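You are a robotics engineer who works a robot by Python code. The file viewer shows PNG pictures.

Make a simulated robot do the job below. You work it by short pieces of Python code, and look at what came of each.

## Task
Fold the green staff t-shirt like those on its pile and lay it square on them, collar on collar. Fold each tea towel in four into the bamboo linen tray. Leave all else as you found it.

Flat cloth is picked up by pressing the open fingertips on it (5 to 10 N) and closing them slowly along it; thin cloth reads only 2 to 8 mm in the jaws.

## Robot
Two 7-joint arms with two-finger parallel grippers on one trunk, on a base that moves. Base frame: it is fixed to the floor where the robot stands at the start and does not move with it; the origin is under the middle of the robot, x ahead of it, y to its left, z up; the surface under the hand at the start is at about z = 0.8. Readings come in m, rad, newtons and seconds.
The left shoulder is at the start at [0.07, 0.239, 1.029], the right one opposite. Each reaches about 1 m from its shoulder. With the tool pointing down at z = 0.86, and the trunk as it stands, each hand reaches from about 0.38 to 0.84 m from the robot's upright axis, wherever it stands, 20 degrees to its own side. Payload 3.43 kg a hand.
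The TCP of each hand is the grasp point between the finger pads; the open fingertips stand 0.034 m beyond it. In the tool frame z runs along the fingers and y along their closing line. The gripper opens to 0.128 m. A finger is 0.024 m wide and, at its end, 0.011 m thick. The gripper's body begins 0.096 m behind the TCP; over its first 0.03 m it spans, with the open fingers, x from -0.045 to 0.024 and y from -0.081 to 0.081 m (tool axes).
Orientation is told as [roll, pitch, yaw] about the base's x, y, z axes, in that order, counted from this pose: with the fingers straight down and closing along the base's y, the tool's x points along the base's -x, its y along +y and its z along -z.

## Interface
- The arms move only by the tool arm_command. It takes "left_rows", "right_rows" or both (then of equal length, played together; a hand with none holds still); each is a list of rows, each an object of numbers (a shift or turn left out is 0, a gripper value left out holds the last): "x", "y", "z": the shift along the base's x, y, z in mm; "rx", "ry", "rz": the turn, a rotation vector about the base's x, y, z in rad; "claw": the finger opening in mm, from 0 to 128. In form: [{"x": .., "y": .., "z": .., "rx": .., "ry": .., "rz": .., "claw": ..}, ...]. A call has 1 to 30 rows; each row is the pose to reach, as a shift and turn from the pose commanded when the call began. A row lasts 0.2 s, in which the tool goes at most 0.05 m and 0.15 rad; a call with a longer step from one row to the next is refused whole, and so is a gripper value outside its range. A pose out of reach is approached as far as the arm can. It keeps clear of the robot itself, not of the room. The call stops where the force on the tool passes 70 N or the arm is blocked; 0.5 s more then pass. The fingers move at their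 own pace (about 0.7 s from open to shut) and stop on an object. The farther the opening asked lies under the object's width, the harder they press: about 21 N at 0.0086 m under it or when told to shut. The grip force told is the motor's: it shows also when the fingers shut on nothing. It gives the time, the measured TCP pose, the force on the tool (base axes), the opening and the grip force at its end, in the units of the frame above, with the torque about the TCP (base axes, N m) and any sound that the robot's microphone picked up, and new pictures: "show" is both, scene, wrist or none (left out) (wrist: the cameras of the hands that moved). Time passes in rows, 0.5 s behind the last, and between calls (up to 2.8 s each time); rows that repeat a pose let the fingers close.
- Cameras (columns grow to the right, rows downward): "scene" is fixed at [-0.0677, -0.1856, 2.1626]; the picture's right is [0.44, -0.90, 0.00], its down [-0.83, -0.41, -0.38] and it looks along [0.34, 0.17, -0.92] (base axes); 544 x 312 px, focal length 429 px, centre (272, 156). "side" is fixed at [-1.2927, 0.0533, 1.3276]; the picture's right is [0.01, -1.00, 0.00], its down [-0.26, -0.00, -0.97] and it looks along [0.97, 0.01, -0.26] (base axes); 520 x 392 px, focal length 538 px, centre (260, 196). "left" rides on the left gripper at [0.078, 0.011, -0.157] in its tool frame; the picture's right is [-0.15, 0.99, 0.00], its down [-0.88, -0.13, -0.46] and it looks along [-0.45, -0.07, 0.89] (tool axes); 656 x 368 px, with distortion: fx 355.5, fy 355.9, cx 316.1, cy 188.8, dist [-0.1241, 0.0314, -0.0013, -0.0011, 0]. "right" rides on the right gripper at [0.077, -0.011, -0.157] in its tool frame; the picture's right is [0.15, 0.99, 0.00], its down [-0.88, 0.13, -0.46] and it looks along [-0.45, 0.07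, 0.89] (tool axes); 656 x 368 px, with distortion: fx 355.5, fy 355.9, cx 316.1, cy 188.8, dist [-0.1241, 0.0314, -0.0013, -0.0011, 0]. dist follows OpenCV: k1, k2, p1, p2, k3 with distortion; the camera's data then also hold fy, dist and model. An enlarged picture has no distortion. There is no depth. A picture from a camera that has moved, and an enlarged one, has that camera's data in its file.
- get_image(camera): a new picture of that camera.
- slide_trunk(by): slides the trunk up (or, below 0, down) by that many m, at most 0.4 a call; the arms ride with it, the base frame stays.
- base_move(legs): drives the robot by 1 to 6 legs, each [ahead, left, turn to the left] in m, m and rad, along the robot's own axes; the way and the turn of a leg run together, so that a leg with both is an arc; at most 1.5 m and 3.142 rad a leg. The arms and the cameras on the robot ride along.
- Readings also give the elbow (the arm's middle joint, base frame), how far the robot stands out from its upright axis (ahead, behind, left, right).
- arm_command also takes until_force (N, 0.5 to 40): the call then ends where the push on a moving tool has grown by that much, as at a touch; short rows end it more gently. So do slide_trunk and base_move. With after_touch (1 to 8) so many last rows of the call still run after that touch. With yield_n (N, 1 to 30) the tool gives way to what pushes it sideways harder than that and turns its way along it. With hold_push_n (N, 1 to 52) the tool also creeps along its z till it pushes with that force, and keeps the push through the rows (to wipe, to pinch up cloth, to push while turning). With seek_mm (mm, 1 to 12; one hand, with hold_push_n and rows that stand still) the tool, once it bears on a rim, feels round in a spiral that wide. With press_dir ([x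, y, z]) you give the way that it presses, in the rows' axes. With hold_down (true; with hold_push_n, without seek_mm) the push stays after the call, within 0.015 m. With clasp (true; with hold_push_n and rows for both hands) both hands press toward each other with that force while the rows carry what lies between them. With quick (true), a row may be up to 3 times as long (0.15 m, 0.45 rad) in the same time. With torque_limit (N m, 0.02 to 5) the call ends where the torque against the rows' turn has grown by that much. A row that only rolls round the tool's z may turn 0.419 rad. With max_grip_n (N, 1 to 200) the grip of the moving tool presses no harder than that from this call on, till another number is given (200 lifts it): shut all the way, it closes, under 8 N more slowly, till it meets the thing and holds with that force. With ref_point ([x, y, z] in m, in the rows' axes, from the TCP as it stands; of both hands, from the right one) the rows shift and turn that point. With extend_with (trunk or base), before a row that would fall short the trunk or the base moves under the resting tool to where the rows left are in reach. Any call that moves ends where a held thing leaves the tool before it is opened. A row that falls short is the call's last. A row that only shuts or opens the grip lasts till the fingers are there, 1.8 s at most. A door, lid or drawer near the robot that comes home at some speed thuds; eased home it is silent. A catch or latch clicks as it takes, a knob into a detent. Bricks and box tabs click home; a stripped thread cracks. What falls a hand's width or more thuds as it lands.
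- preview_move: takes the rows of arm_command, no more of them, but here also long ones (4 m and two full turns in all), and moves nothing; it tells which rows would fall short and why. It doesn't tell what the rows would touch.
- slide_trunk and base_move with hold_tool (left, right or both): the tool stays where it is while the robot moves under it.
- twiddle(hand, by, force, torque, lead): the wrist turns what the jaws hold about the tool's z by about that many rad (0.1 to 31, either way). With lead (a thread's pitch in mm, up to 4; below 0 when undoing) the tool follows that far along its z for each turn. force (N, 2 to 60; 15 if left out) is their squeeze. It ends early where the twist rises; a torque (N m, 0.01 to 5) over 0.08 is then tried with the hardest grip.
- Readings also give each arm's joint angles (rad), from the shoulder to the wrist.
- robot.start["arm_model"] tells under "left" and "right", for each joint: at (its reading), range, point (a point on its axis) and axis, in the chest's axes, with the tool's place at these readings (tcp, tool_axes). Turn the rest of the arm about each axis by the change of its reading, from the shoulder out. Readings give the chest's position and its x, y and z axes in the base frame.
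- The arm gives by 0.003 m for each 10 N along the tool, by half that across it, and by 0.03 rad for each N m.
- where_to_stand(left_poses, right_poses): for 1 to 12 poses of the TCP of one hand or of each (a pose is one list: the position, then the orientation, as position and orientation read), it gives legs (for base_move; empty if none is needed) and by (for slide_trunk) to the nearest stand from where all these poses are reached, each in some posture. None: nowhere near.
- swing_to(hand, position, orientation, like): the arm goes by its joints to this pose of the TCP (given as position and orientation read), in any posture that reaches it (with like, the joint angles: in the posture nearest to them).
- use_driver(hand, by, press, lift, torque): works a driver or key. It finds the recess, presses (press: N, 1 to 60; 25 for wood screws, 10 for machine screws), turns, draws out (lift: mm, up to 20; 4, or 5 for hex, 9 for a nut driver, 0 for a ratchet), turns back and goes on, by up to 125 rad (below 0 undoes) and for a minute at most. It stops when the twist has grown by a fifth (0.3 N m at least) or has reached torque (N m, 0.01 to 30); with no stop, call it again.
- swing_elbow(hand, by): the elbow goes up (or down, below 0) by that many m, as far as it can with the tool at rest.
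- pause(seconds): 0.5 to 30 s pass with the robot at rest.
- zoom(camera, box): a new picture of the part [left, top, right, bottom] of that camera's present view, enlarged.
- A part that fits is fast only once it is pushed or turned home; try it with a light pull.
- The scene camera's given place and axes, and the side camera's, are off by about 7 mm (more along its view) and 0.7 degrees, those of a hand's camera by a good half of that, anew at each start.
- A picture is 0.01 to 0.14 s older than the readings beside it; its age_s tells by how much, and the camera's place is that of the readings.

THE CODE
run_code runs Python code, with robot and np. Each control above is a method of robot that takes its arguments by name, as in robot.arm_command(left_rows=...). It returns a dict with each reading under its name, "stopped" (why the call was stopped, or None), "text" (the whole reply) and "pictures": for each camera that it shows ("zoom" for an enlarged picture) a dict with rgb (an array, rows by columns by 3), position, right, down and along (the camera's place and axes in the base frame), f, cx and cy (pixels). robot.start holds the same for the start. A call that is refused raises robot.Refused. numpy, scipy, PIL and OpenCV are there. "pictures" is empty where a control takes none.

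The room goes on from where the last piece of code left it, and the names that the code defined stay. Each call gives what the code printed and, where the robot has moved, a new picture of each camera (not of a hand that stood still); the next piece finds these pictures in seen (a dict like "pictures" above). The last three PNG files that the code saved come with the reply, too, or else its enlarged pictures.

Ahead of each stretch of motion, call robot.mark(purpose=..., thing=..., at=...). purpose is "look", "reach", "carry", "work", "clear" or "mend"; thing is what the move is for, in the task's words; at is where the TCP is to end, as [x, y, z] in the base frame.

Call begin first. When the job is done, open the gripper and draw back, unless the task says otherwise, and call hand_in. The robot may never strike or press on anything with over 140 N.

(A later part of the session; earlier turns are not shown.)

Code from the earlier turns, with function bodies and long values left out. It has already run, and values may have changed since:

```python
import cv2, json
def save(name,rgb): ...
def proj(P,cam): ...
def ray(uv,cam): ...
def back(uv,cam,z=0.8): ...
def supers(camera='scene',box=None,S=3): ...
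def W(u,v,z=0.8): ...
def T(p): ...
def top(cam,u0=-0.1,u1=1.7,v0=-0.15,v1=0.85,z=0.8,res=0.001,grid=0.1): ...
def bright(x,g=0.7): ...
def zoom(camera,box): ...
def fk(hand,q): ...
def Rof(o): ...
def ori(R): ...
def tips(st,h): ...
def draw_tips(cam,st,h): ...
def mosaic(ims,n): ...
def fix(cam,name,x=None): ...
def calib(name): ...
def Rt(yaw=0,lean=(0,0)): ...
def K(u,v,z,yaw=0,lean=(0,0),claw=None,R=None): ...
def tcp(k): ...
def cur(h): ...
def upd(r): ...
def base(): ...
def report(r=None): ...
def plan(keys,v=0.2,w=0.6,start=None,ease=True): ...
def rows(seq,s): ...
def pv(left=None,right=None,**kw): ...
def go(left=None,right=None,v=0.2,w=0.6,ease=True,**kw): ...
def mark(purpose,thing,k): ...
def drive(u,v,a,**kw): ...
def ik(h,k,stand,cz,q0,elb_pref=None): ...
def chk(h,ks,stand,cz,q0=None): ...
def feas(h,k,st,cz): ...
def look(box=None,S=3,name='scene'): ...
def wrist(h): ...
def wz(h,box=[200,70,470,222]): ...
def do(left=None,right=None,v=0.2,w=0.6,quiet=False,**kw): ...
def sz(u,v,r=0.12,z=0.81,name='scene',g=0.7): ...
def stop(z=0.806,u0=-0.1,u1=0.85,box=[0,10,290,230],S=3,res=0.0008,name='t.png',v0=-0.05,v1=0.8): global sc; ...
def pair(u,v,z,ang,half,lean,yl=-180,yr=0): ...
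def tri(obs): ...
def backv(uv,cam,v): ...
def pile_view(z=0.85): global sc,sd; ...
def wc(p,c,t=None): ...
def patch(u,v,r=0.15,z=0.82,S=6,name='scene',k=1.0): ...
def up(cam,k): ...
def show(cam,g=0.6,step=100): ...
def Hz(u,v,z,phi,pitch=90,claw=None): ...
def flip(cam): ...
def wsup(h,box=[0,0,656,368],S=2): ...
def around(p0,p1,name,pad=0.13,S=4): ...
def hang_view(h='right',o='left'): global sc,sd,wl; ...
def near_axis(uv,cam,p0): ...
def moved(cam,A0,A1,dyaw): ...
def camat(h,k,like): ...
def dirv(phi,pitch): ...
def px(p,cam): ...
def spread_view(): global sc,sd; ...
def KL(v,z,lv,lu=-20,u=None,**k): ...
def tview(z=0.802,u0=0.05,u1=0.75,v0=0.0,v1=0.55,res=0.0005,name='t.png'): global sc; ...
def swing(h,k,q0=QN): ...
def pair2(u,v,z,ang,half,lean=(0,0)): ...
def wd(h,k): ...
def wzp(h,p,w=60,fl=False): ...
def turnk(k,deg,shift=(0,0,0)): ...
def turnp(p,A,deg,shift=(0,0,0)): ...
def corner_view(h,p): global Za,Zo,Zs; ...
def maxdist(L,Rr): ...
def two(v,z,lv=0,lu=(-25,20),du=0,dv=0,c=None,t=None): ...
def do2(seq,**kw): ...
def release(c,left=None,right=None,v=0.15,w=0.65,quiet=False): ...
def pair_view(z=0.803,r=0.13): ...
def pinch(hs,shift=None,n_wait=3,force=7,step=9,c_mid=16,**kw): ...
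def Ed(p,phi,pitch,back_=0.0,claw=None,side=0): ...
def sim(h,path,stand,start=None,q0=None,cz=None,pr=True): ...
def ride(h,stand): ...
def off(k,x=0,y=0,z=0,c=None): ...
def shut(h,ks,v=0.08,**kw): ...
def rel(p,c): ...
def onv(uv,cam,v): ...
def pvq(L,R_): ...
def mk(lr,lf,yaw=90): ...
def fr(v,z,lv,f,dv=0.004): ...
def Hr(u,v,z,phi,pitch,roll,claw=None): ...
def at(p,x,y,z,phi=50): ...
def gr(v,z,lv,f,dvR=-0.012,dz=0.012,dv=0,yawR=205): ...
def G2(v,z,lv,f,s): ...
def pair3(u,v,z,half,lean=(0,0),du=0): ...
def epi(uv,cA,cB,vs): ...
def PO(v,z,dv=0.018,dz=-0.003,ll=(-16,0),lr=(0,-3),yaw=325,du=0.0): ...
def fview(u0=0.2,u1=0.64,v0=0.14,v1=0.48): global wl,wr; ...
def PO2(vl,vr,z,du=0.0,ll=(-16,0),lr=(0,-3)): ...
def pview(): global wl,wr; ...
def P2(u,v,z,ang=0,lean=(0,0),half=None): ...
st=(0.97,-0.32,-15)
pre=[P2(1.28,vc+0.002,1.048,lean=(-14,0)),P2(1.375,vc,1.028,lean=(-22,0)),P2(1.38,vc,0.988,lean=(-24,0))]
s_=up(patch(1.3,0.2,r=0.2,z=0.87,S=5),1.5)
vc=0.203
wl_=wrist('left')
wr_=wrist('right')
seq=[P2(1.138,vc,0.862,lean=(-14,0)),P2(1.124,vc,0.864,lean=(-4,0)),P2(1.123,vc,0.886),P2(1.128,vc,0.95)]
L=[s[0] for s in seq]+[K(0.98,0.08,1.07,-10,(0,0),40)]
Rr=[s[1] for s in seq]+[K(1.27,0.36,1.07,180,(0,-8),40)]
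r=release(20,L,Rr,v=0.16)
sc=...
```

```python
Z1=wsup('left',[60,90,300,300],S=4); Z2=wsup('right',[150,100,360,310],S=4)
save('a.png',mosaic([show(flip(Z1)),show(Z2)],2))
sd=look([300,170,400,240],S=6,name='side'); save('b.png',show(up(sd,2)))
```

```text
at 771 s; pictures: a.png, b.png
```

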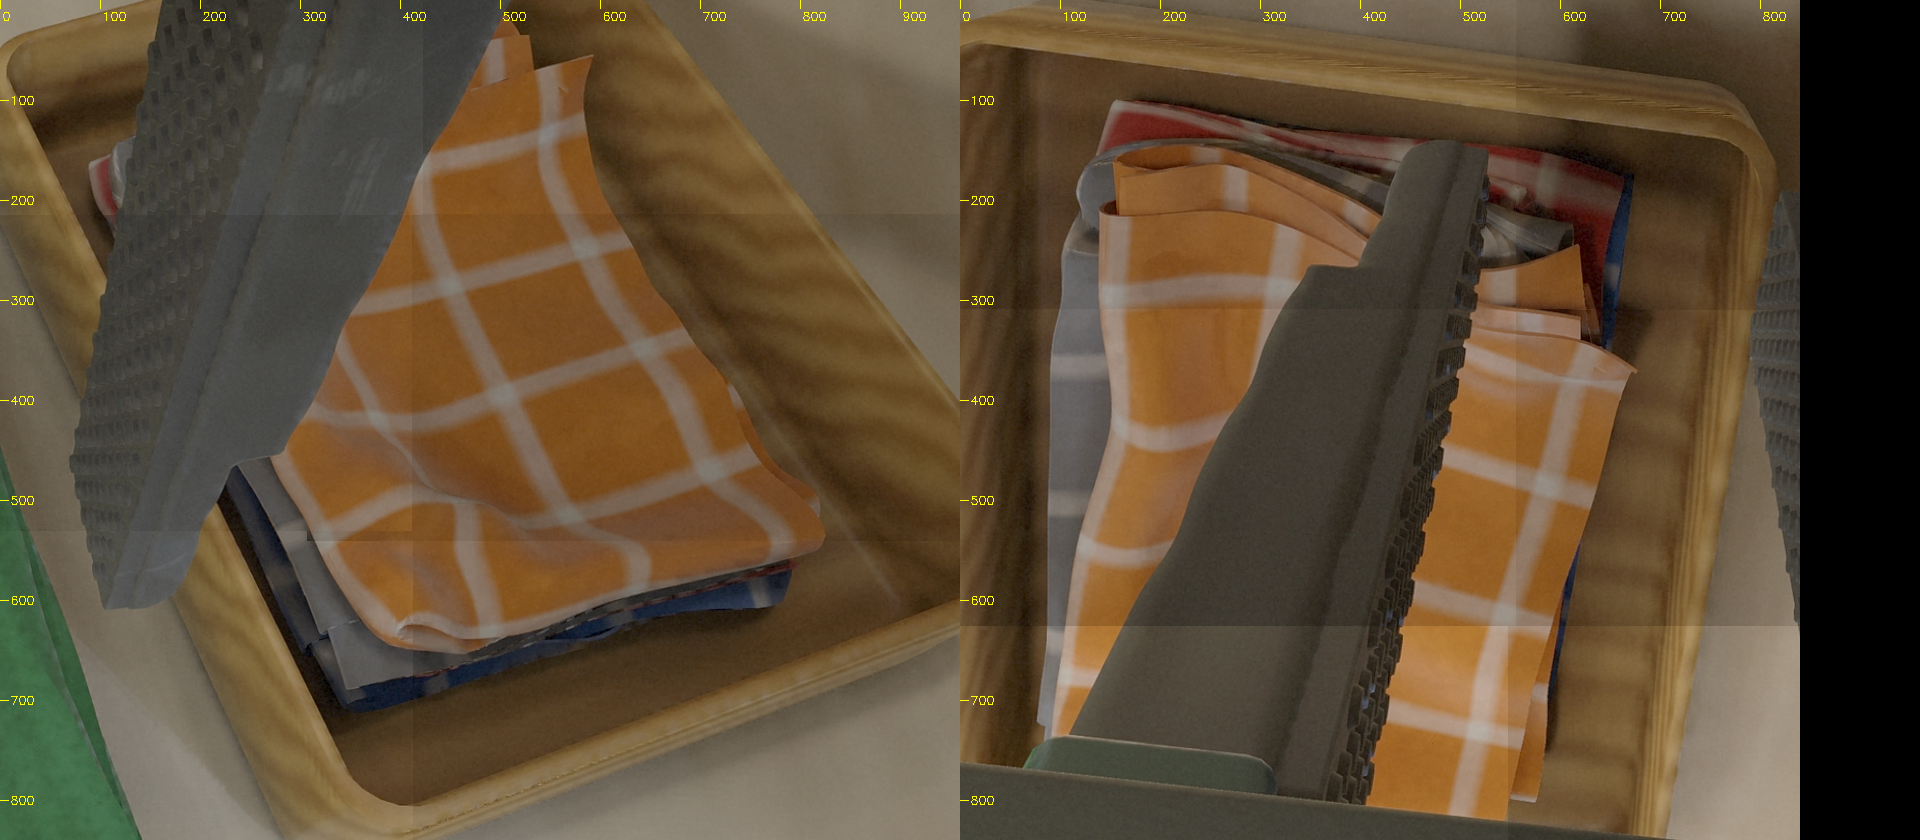

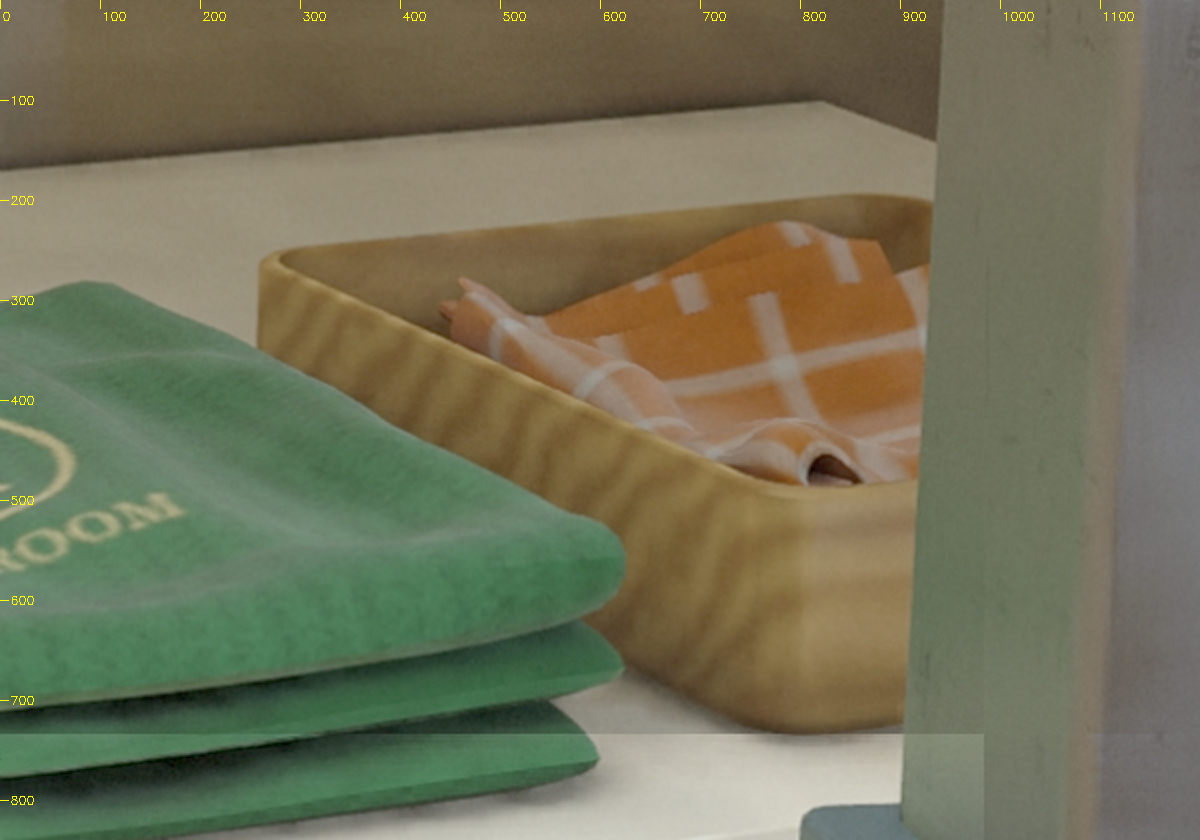

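```python
S1=up(sc,1.5); F1=flip(Z1); SD=up(sd,2)
for n,o in dict(
 bulge=[((377,758),S1),((410,618),F1),((822,447),SD)],
 top_corner=[((817,341),S1),((593,56),F1),((677,373),Z2)],
 inner_R=[((765,299),S1),((530,36),F1),((621,319),Z2)],
 inner_L=[((753,250),S1),((618,245),Z2)],
 far_left=[((368,262),S1),((141,208),Z2)],
 near_right=[((770,840),S1),((823,543),F1)],
 mid=[((598,497),S1),((503,393),F1)],
 x1=[((622,375),S1),((783,368),SD)],
 stripe_far=[((727,295),S1),((840,238),SD)]).items():
    p,e=tri(o); print(n,T(p).round(3),e)
```

```text
bulge [1.131 0.097 0.866] [array([ 6.6, -0.4]), array([-5.7,  4.6]), array([-1.9, -2.1])]
top_corner [1.29  0.266 0.871] [array([ 7.2, -0.1]), array([-1.9,  1.5]), array([-6.1, -1.7])]
inner_R [1.272 0.281 0.873] [array([ 7.4, -0.1]), array([-3.7,  1.6]), array([-4.9, -0.4])]
inner_L [1.268 0.302 0.868] [array([3.1, 0.8]), array([-3.5, -2. ])]
far_left [1.128 0.29  0.858] [array([1.5, 0.9]), array([-2. , -1.5])]
near_right [1.267 0.08  0.86 ] [array([ 0.3, -1.5]), array([0.2, 1.6])]
mid [1.209 0.183 0.855] [array([-6.1, 57.4]), array([-18.5, -60.1])]
x1 [1.225 0.262 0.838] [array([-1.8, -1.4]), array([ 2.6, -0.1])]
stripe_far [1.255 0.282 0.872] [array([-0.6, -0.6]), array([ 0.9, -0.2])]
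at 771 s; pictures: none, as the robot has not moved
```

```python
a=robot.start['pictures']['scene']['rgb']; b=robot.get_image(camera='scene')['pictures']['scene']['rgb']
A_=cv2.resize(a,None,fx=3,fy=3,interpolation=cv2.INTER_CUBIC); B_=cv2.resize(b,None,fx=3,fy=3,interpolation=cv2.INTER_CUBIC)
save('a.png',bright(np.vstack([A_,B_])))
wl=wsup('left',S=2); save('b.png',show(flip(wl)))
```

```text
at 771 s; pictures: a.png, b.png
```

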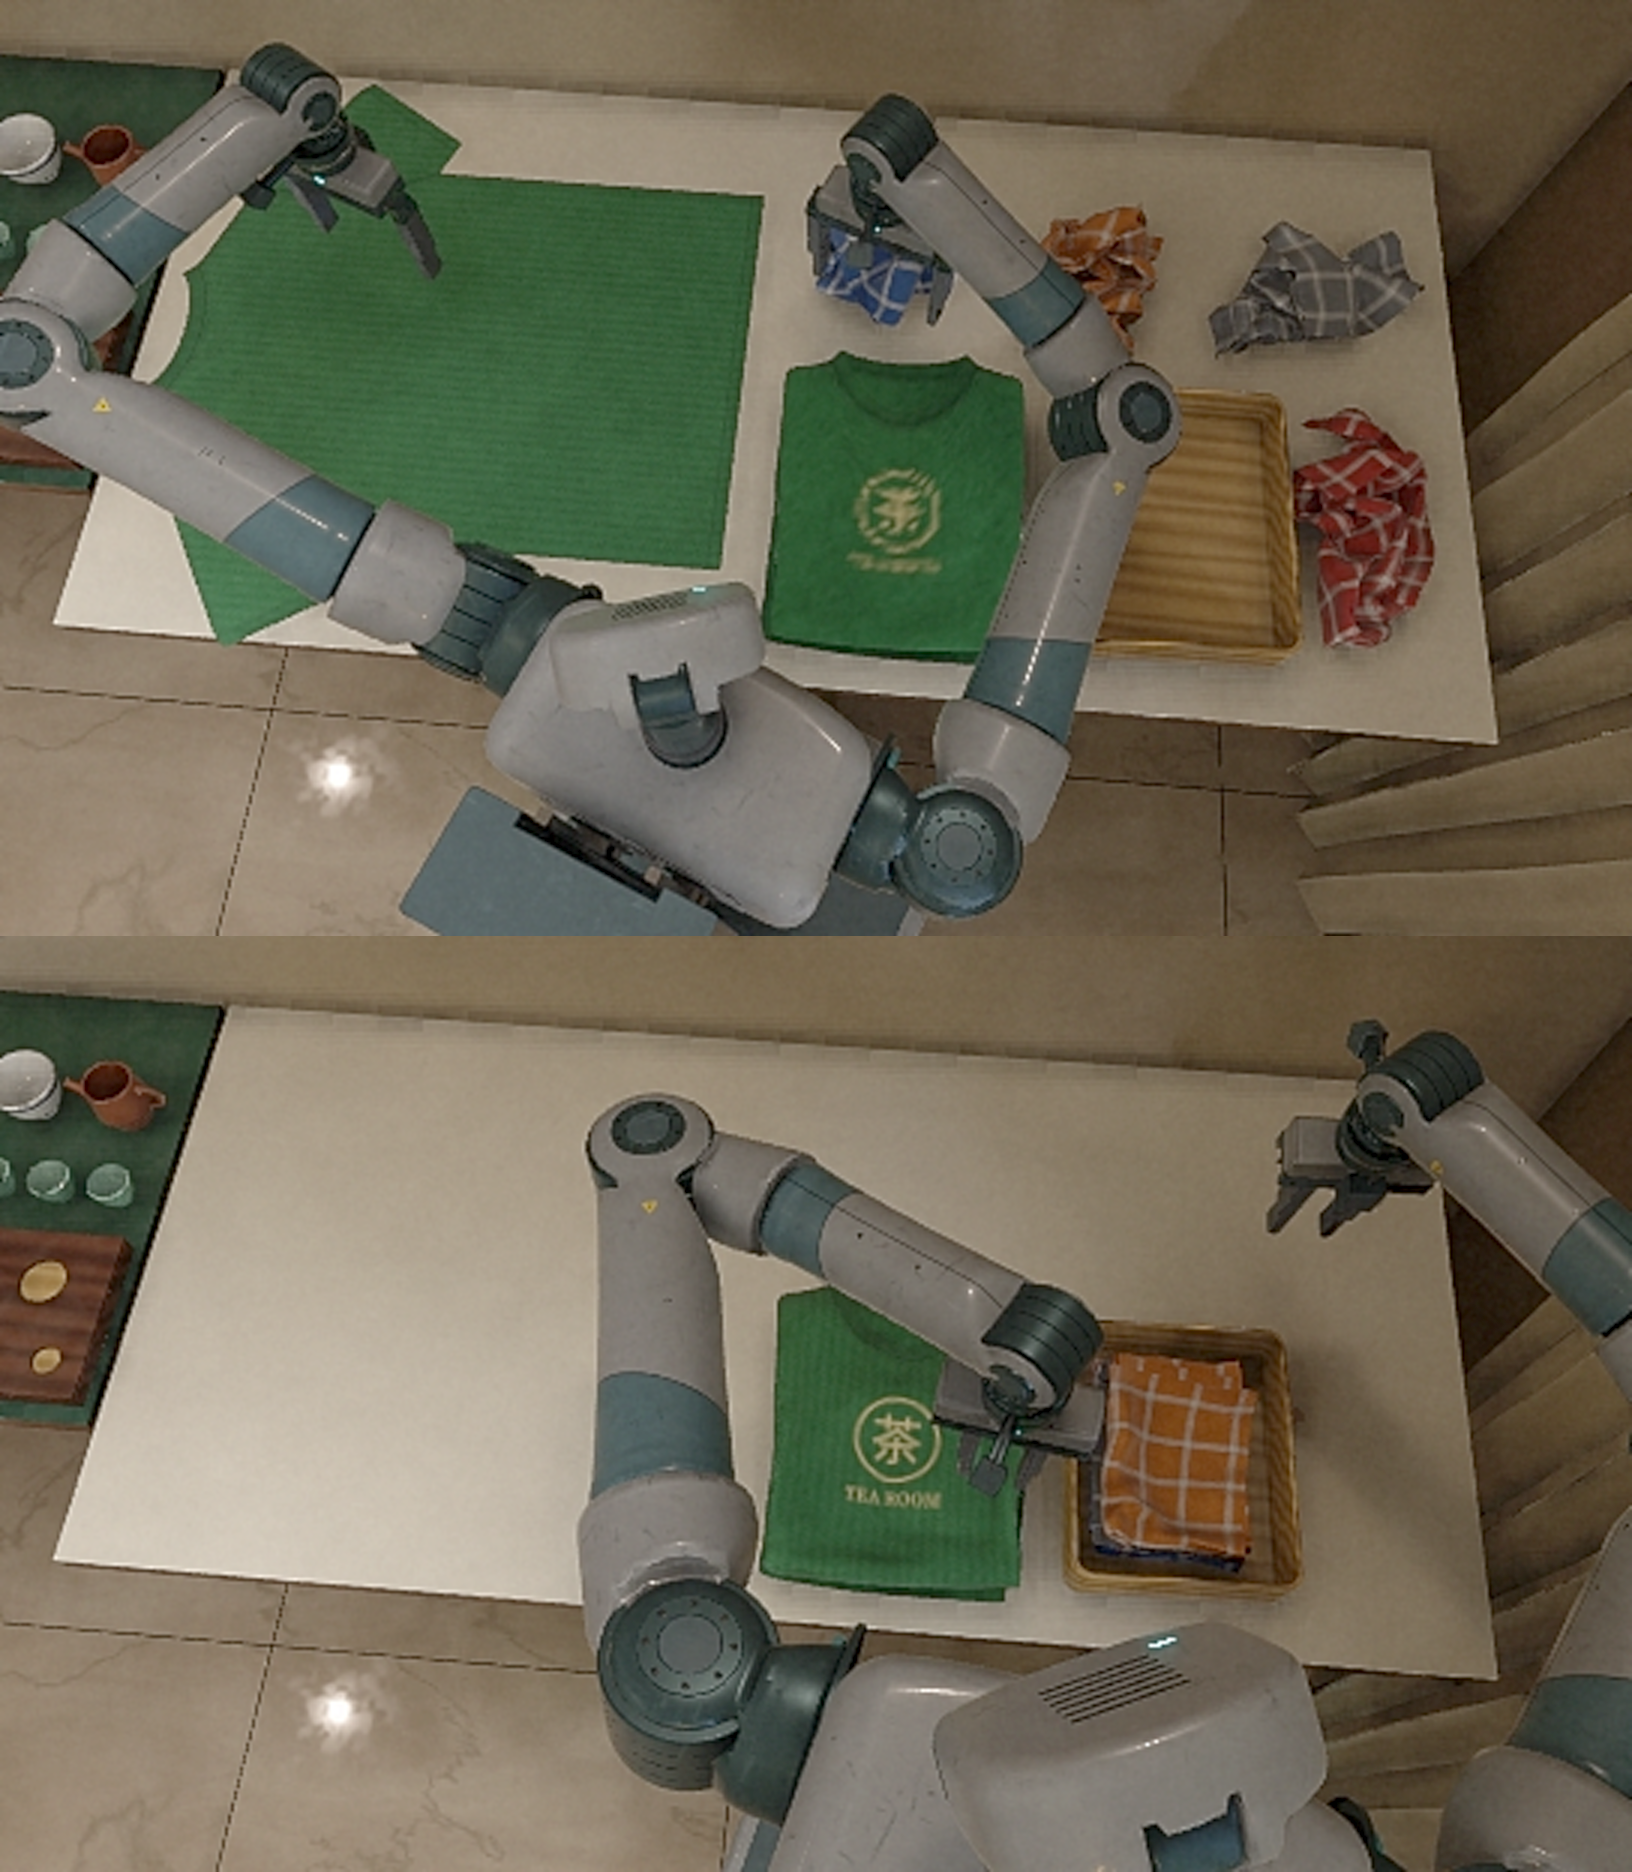

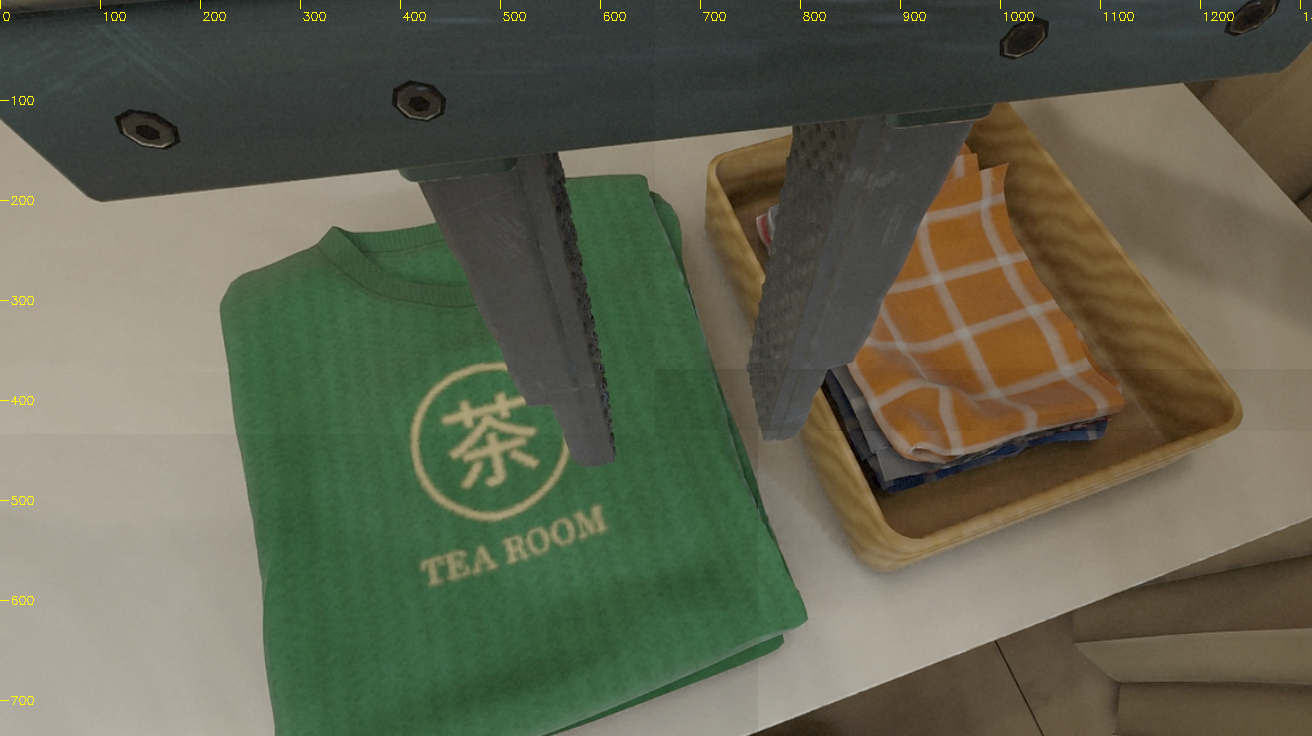

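Request:
hand_in()

```text
Handed in.
```

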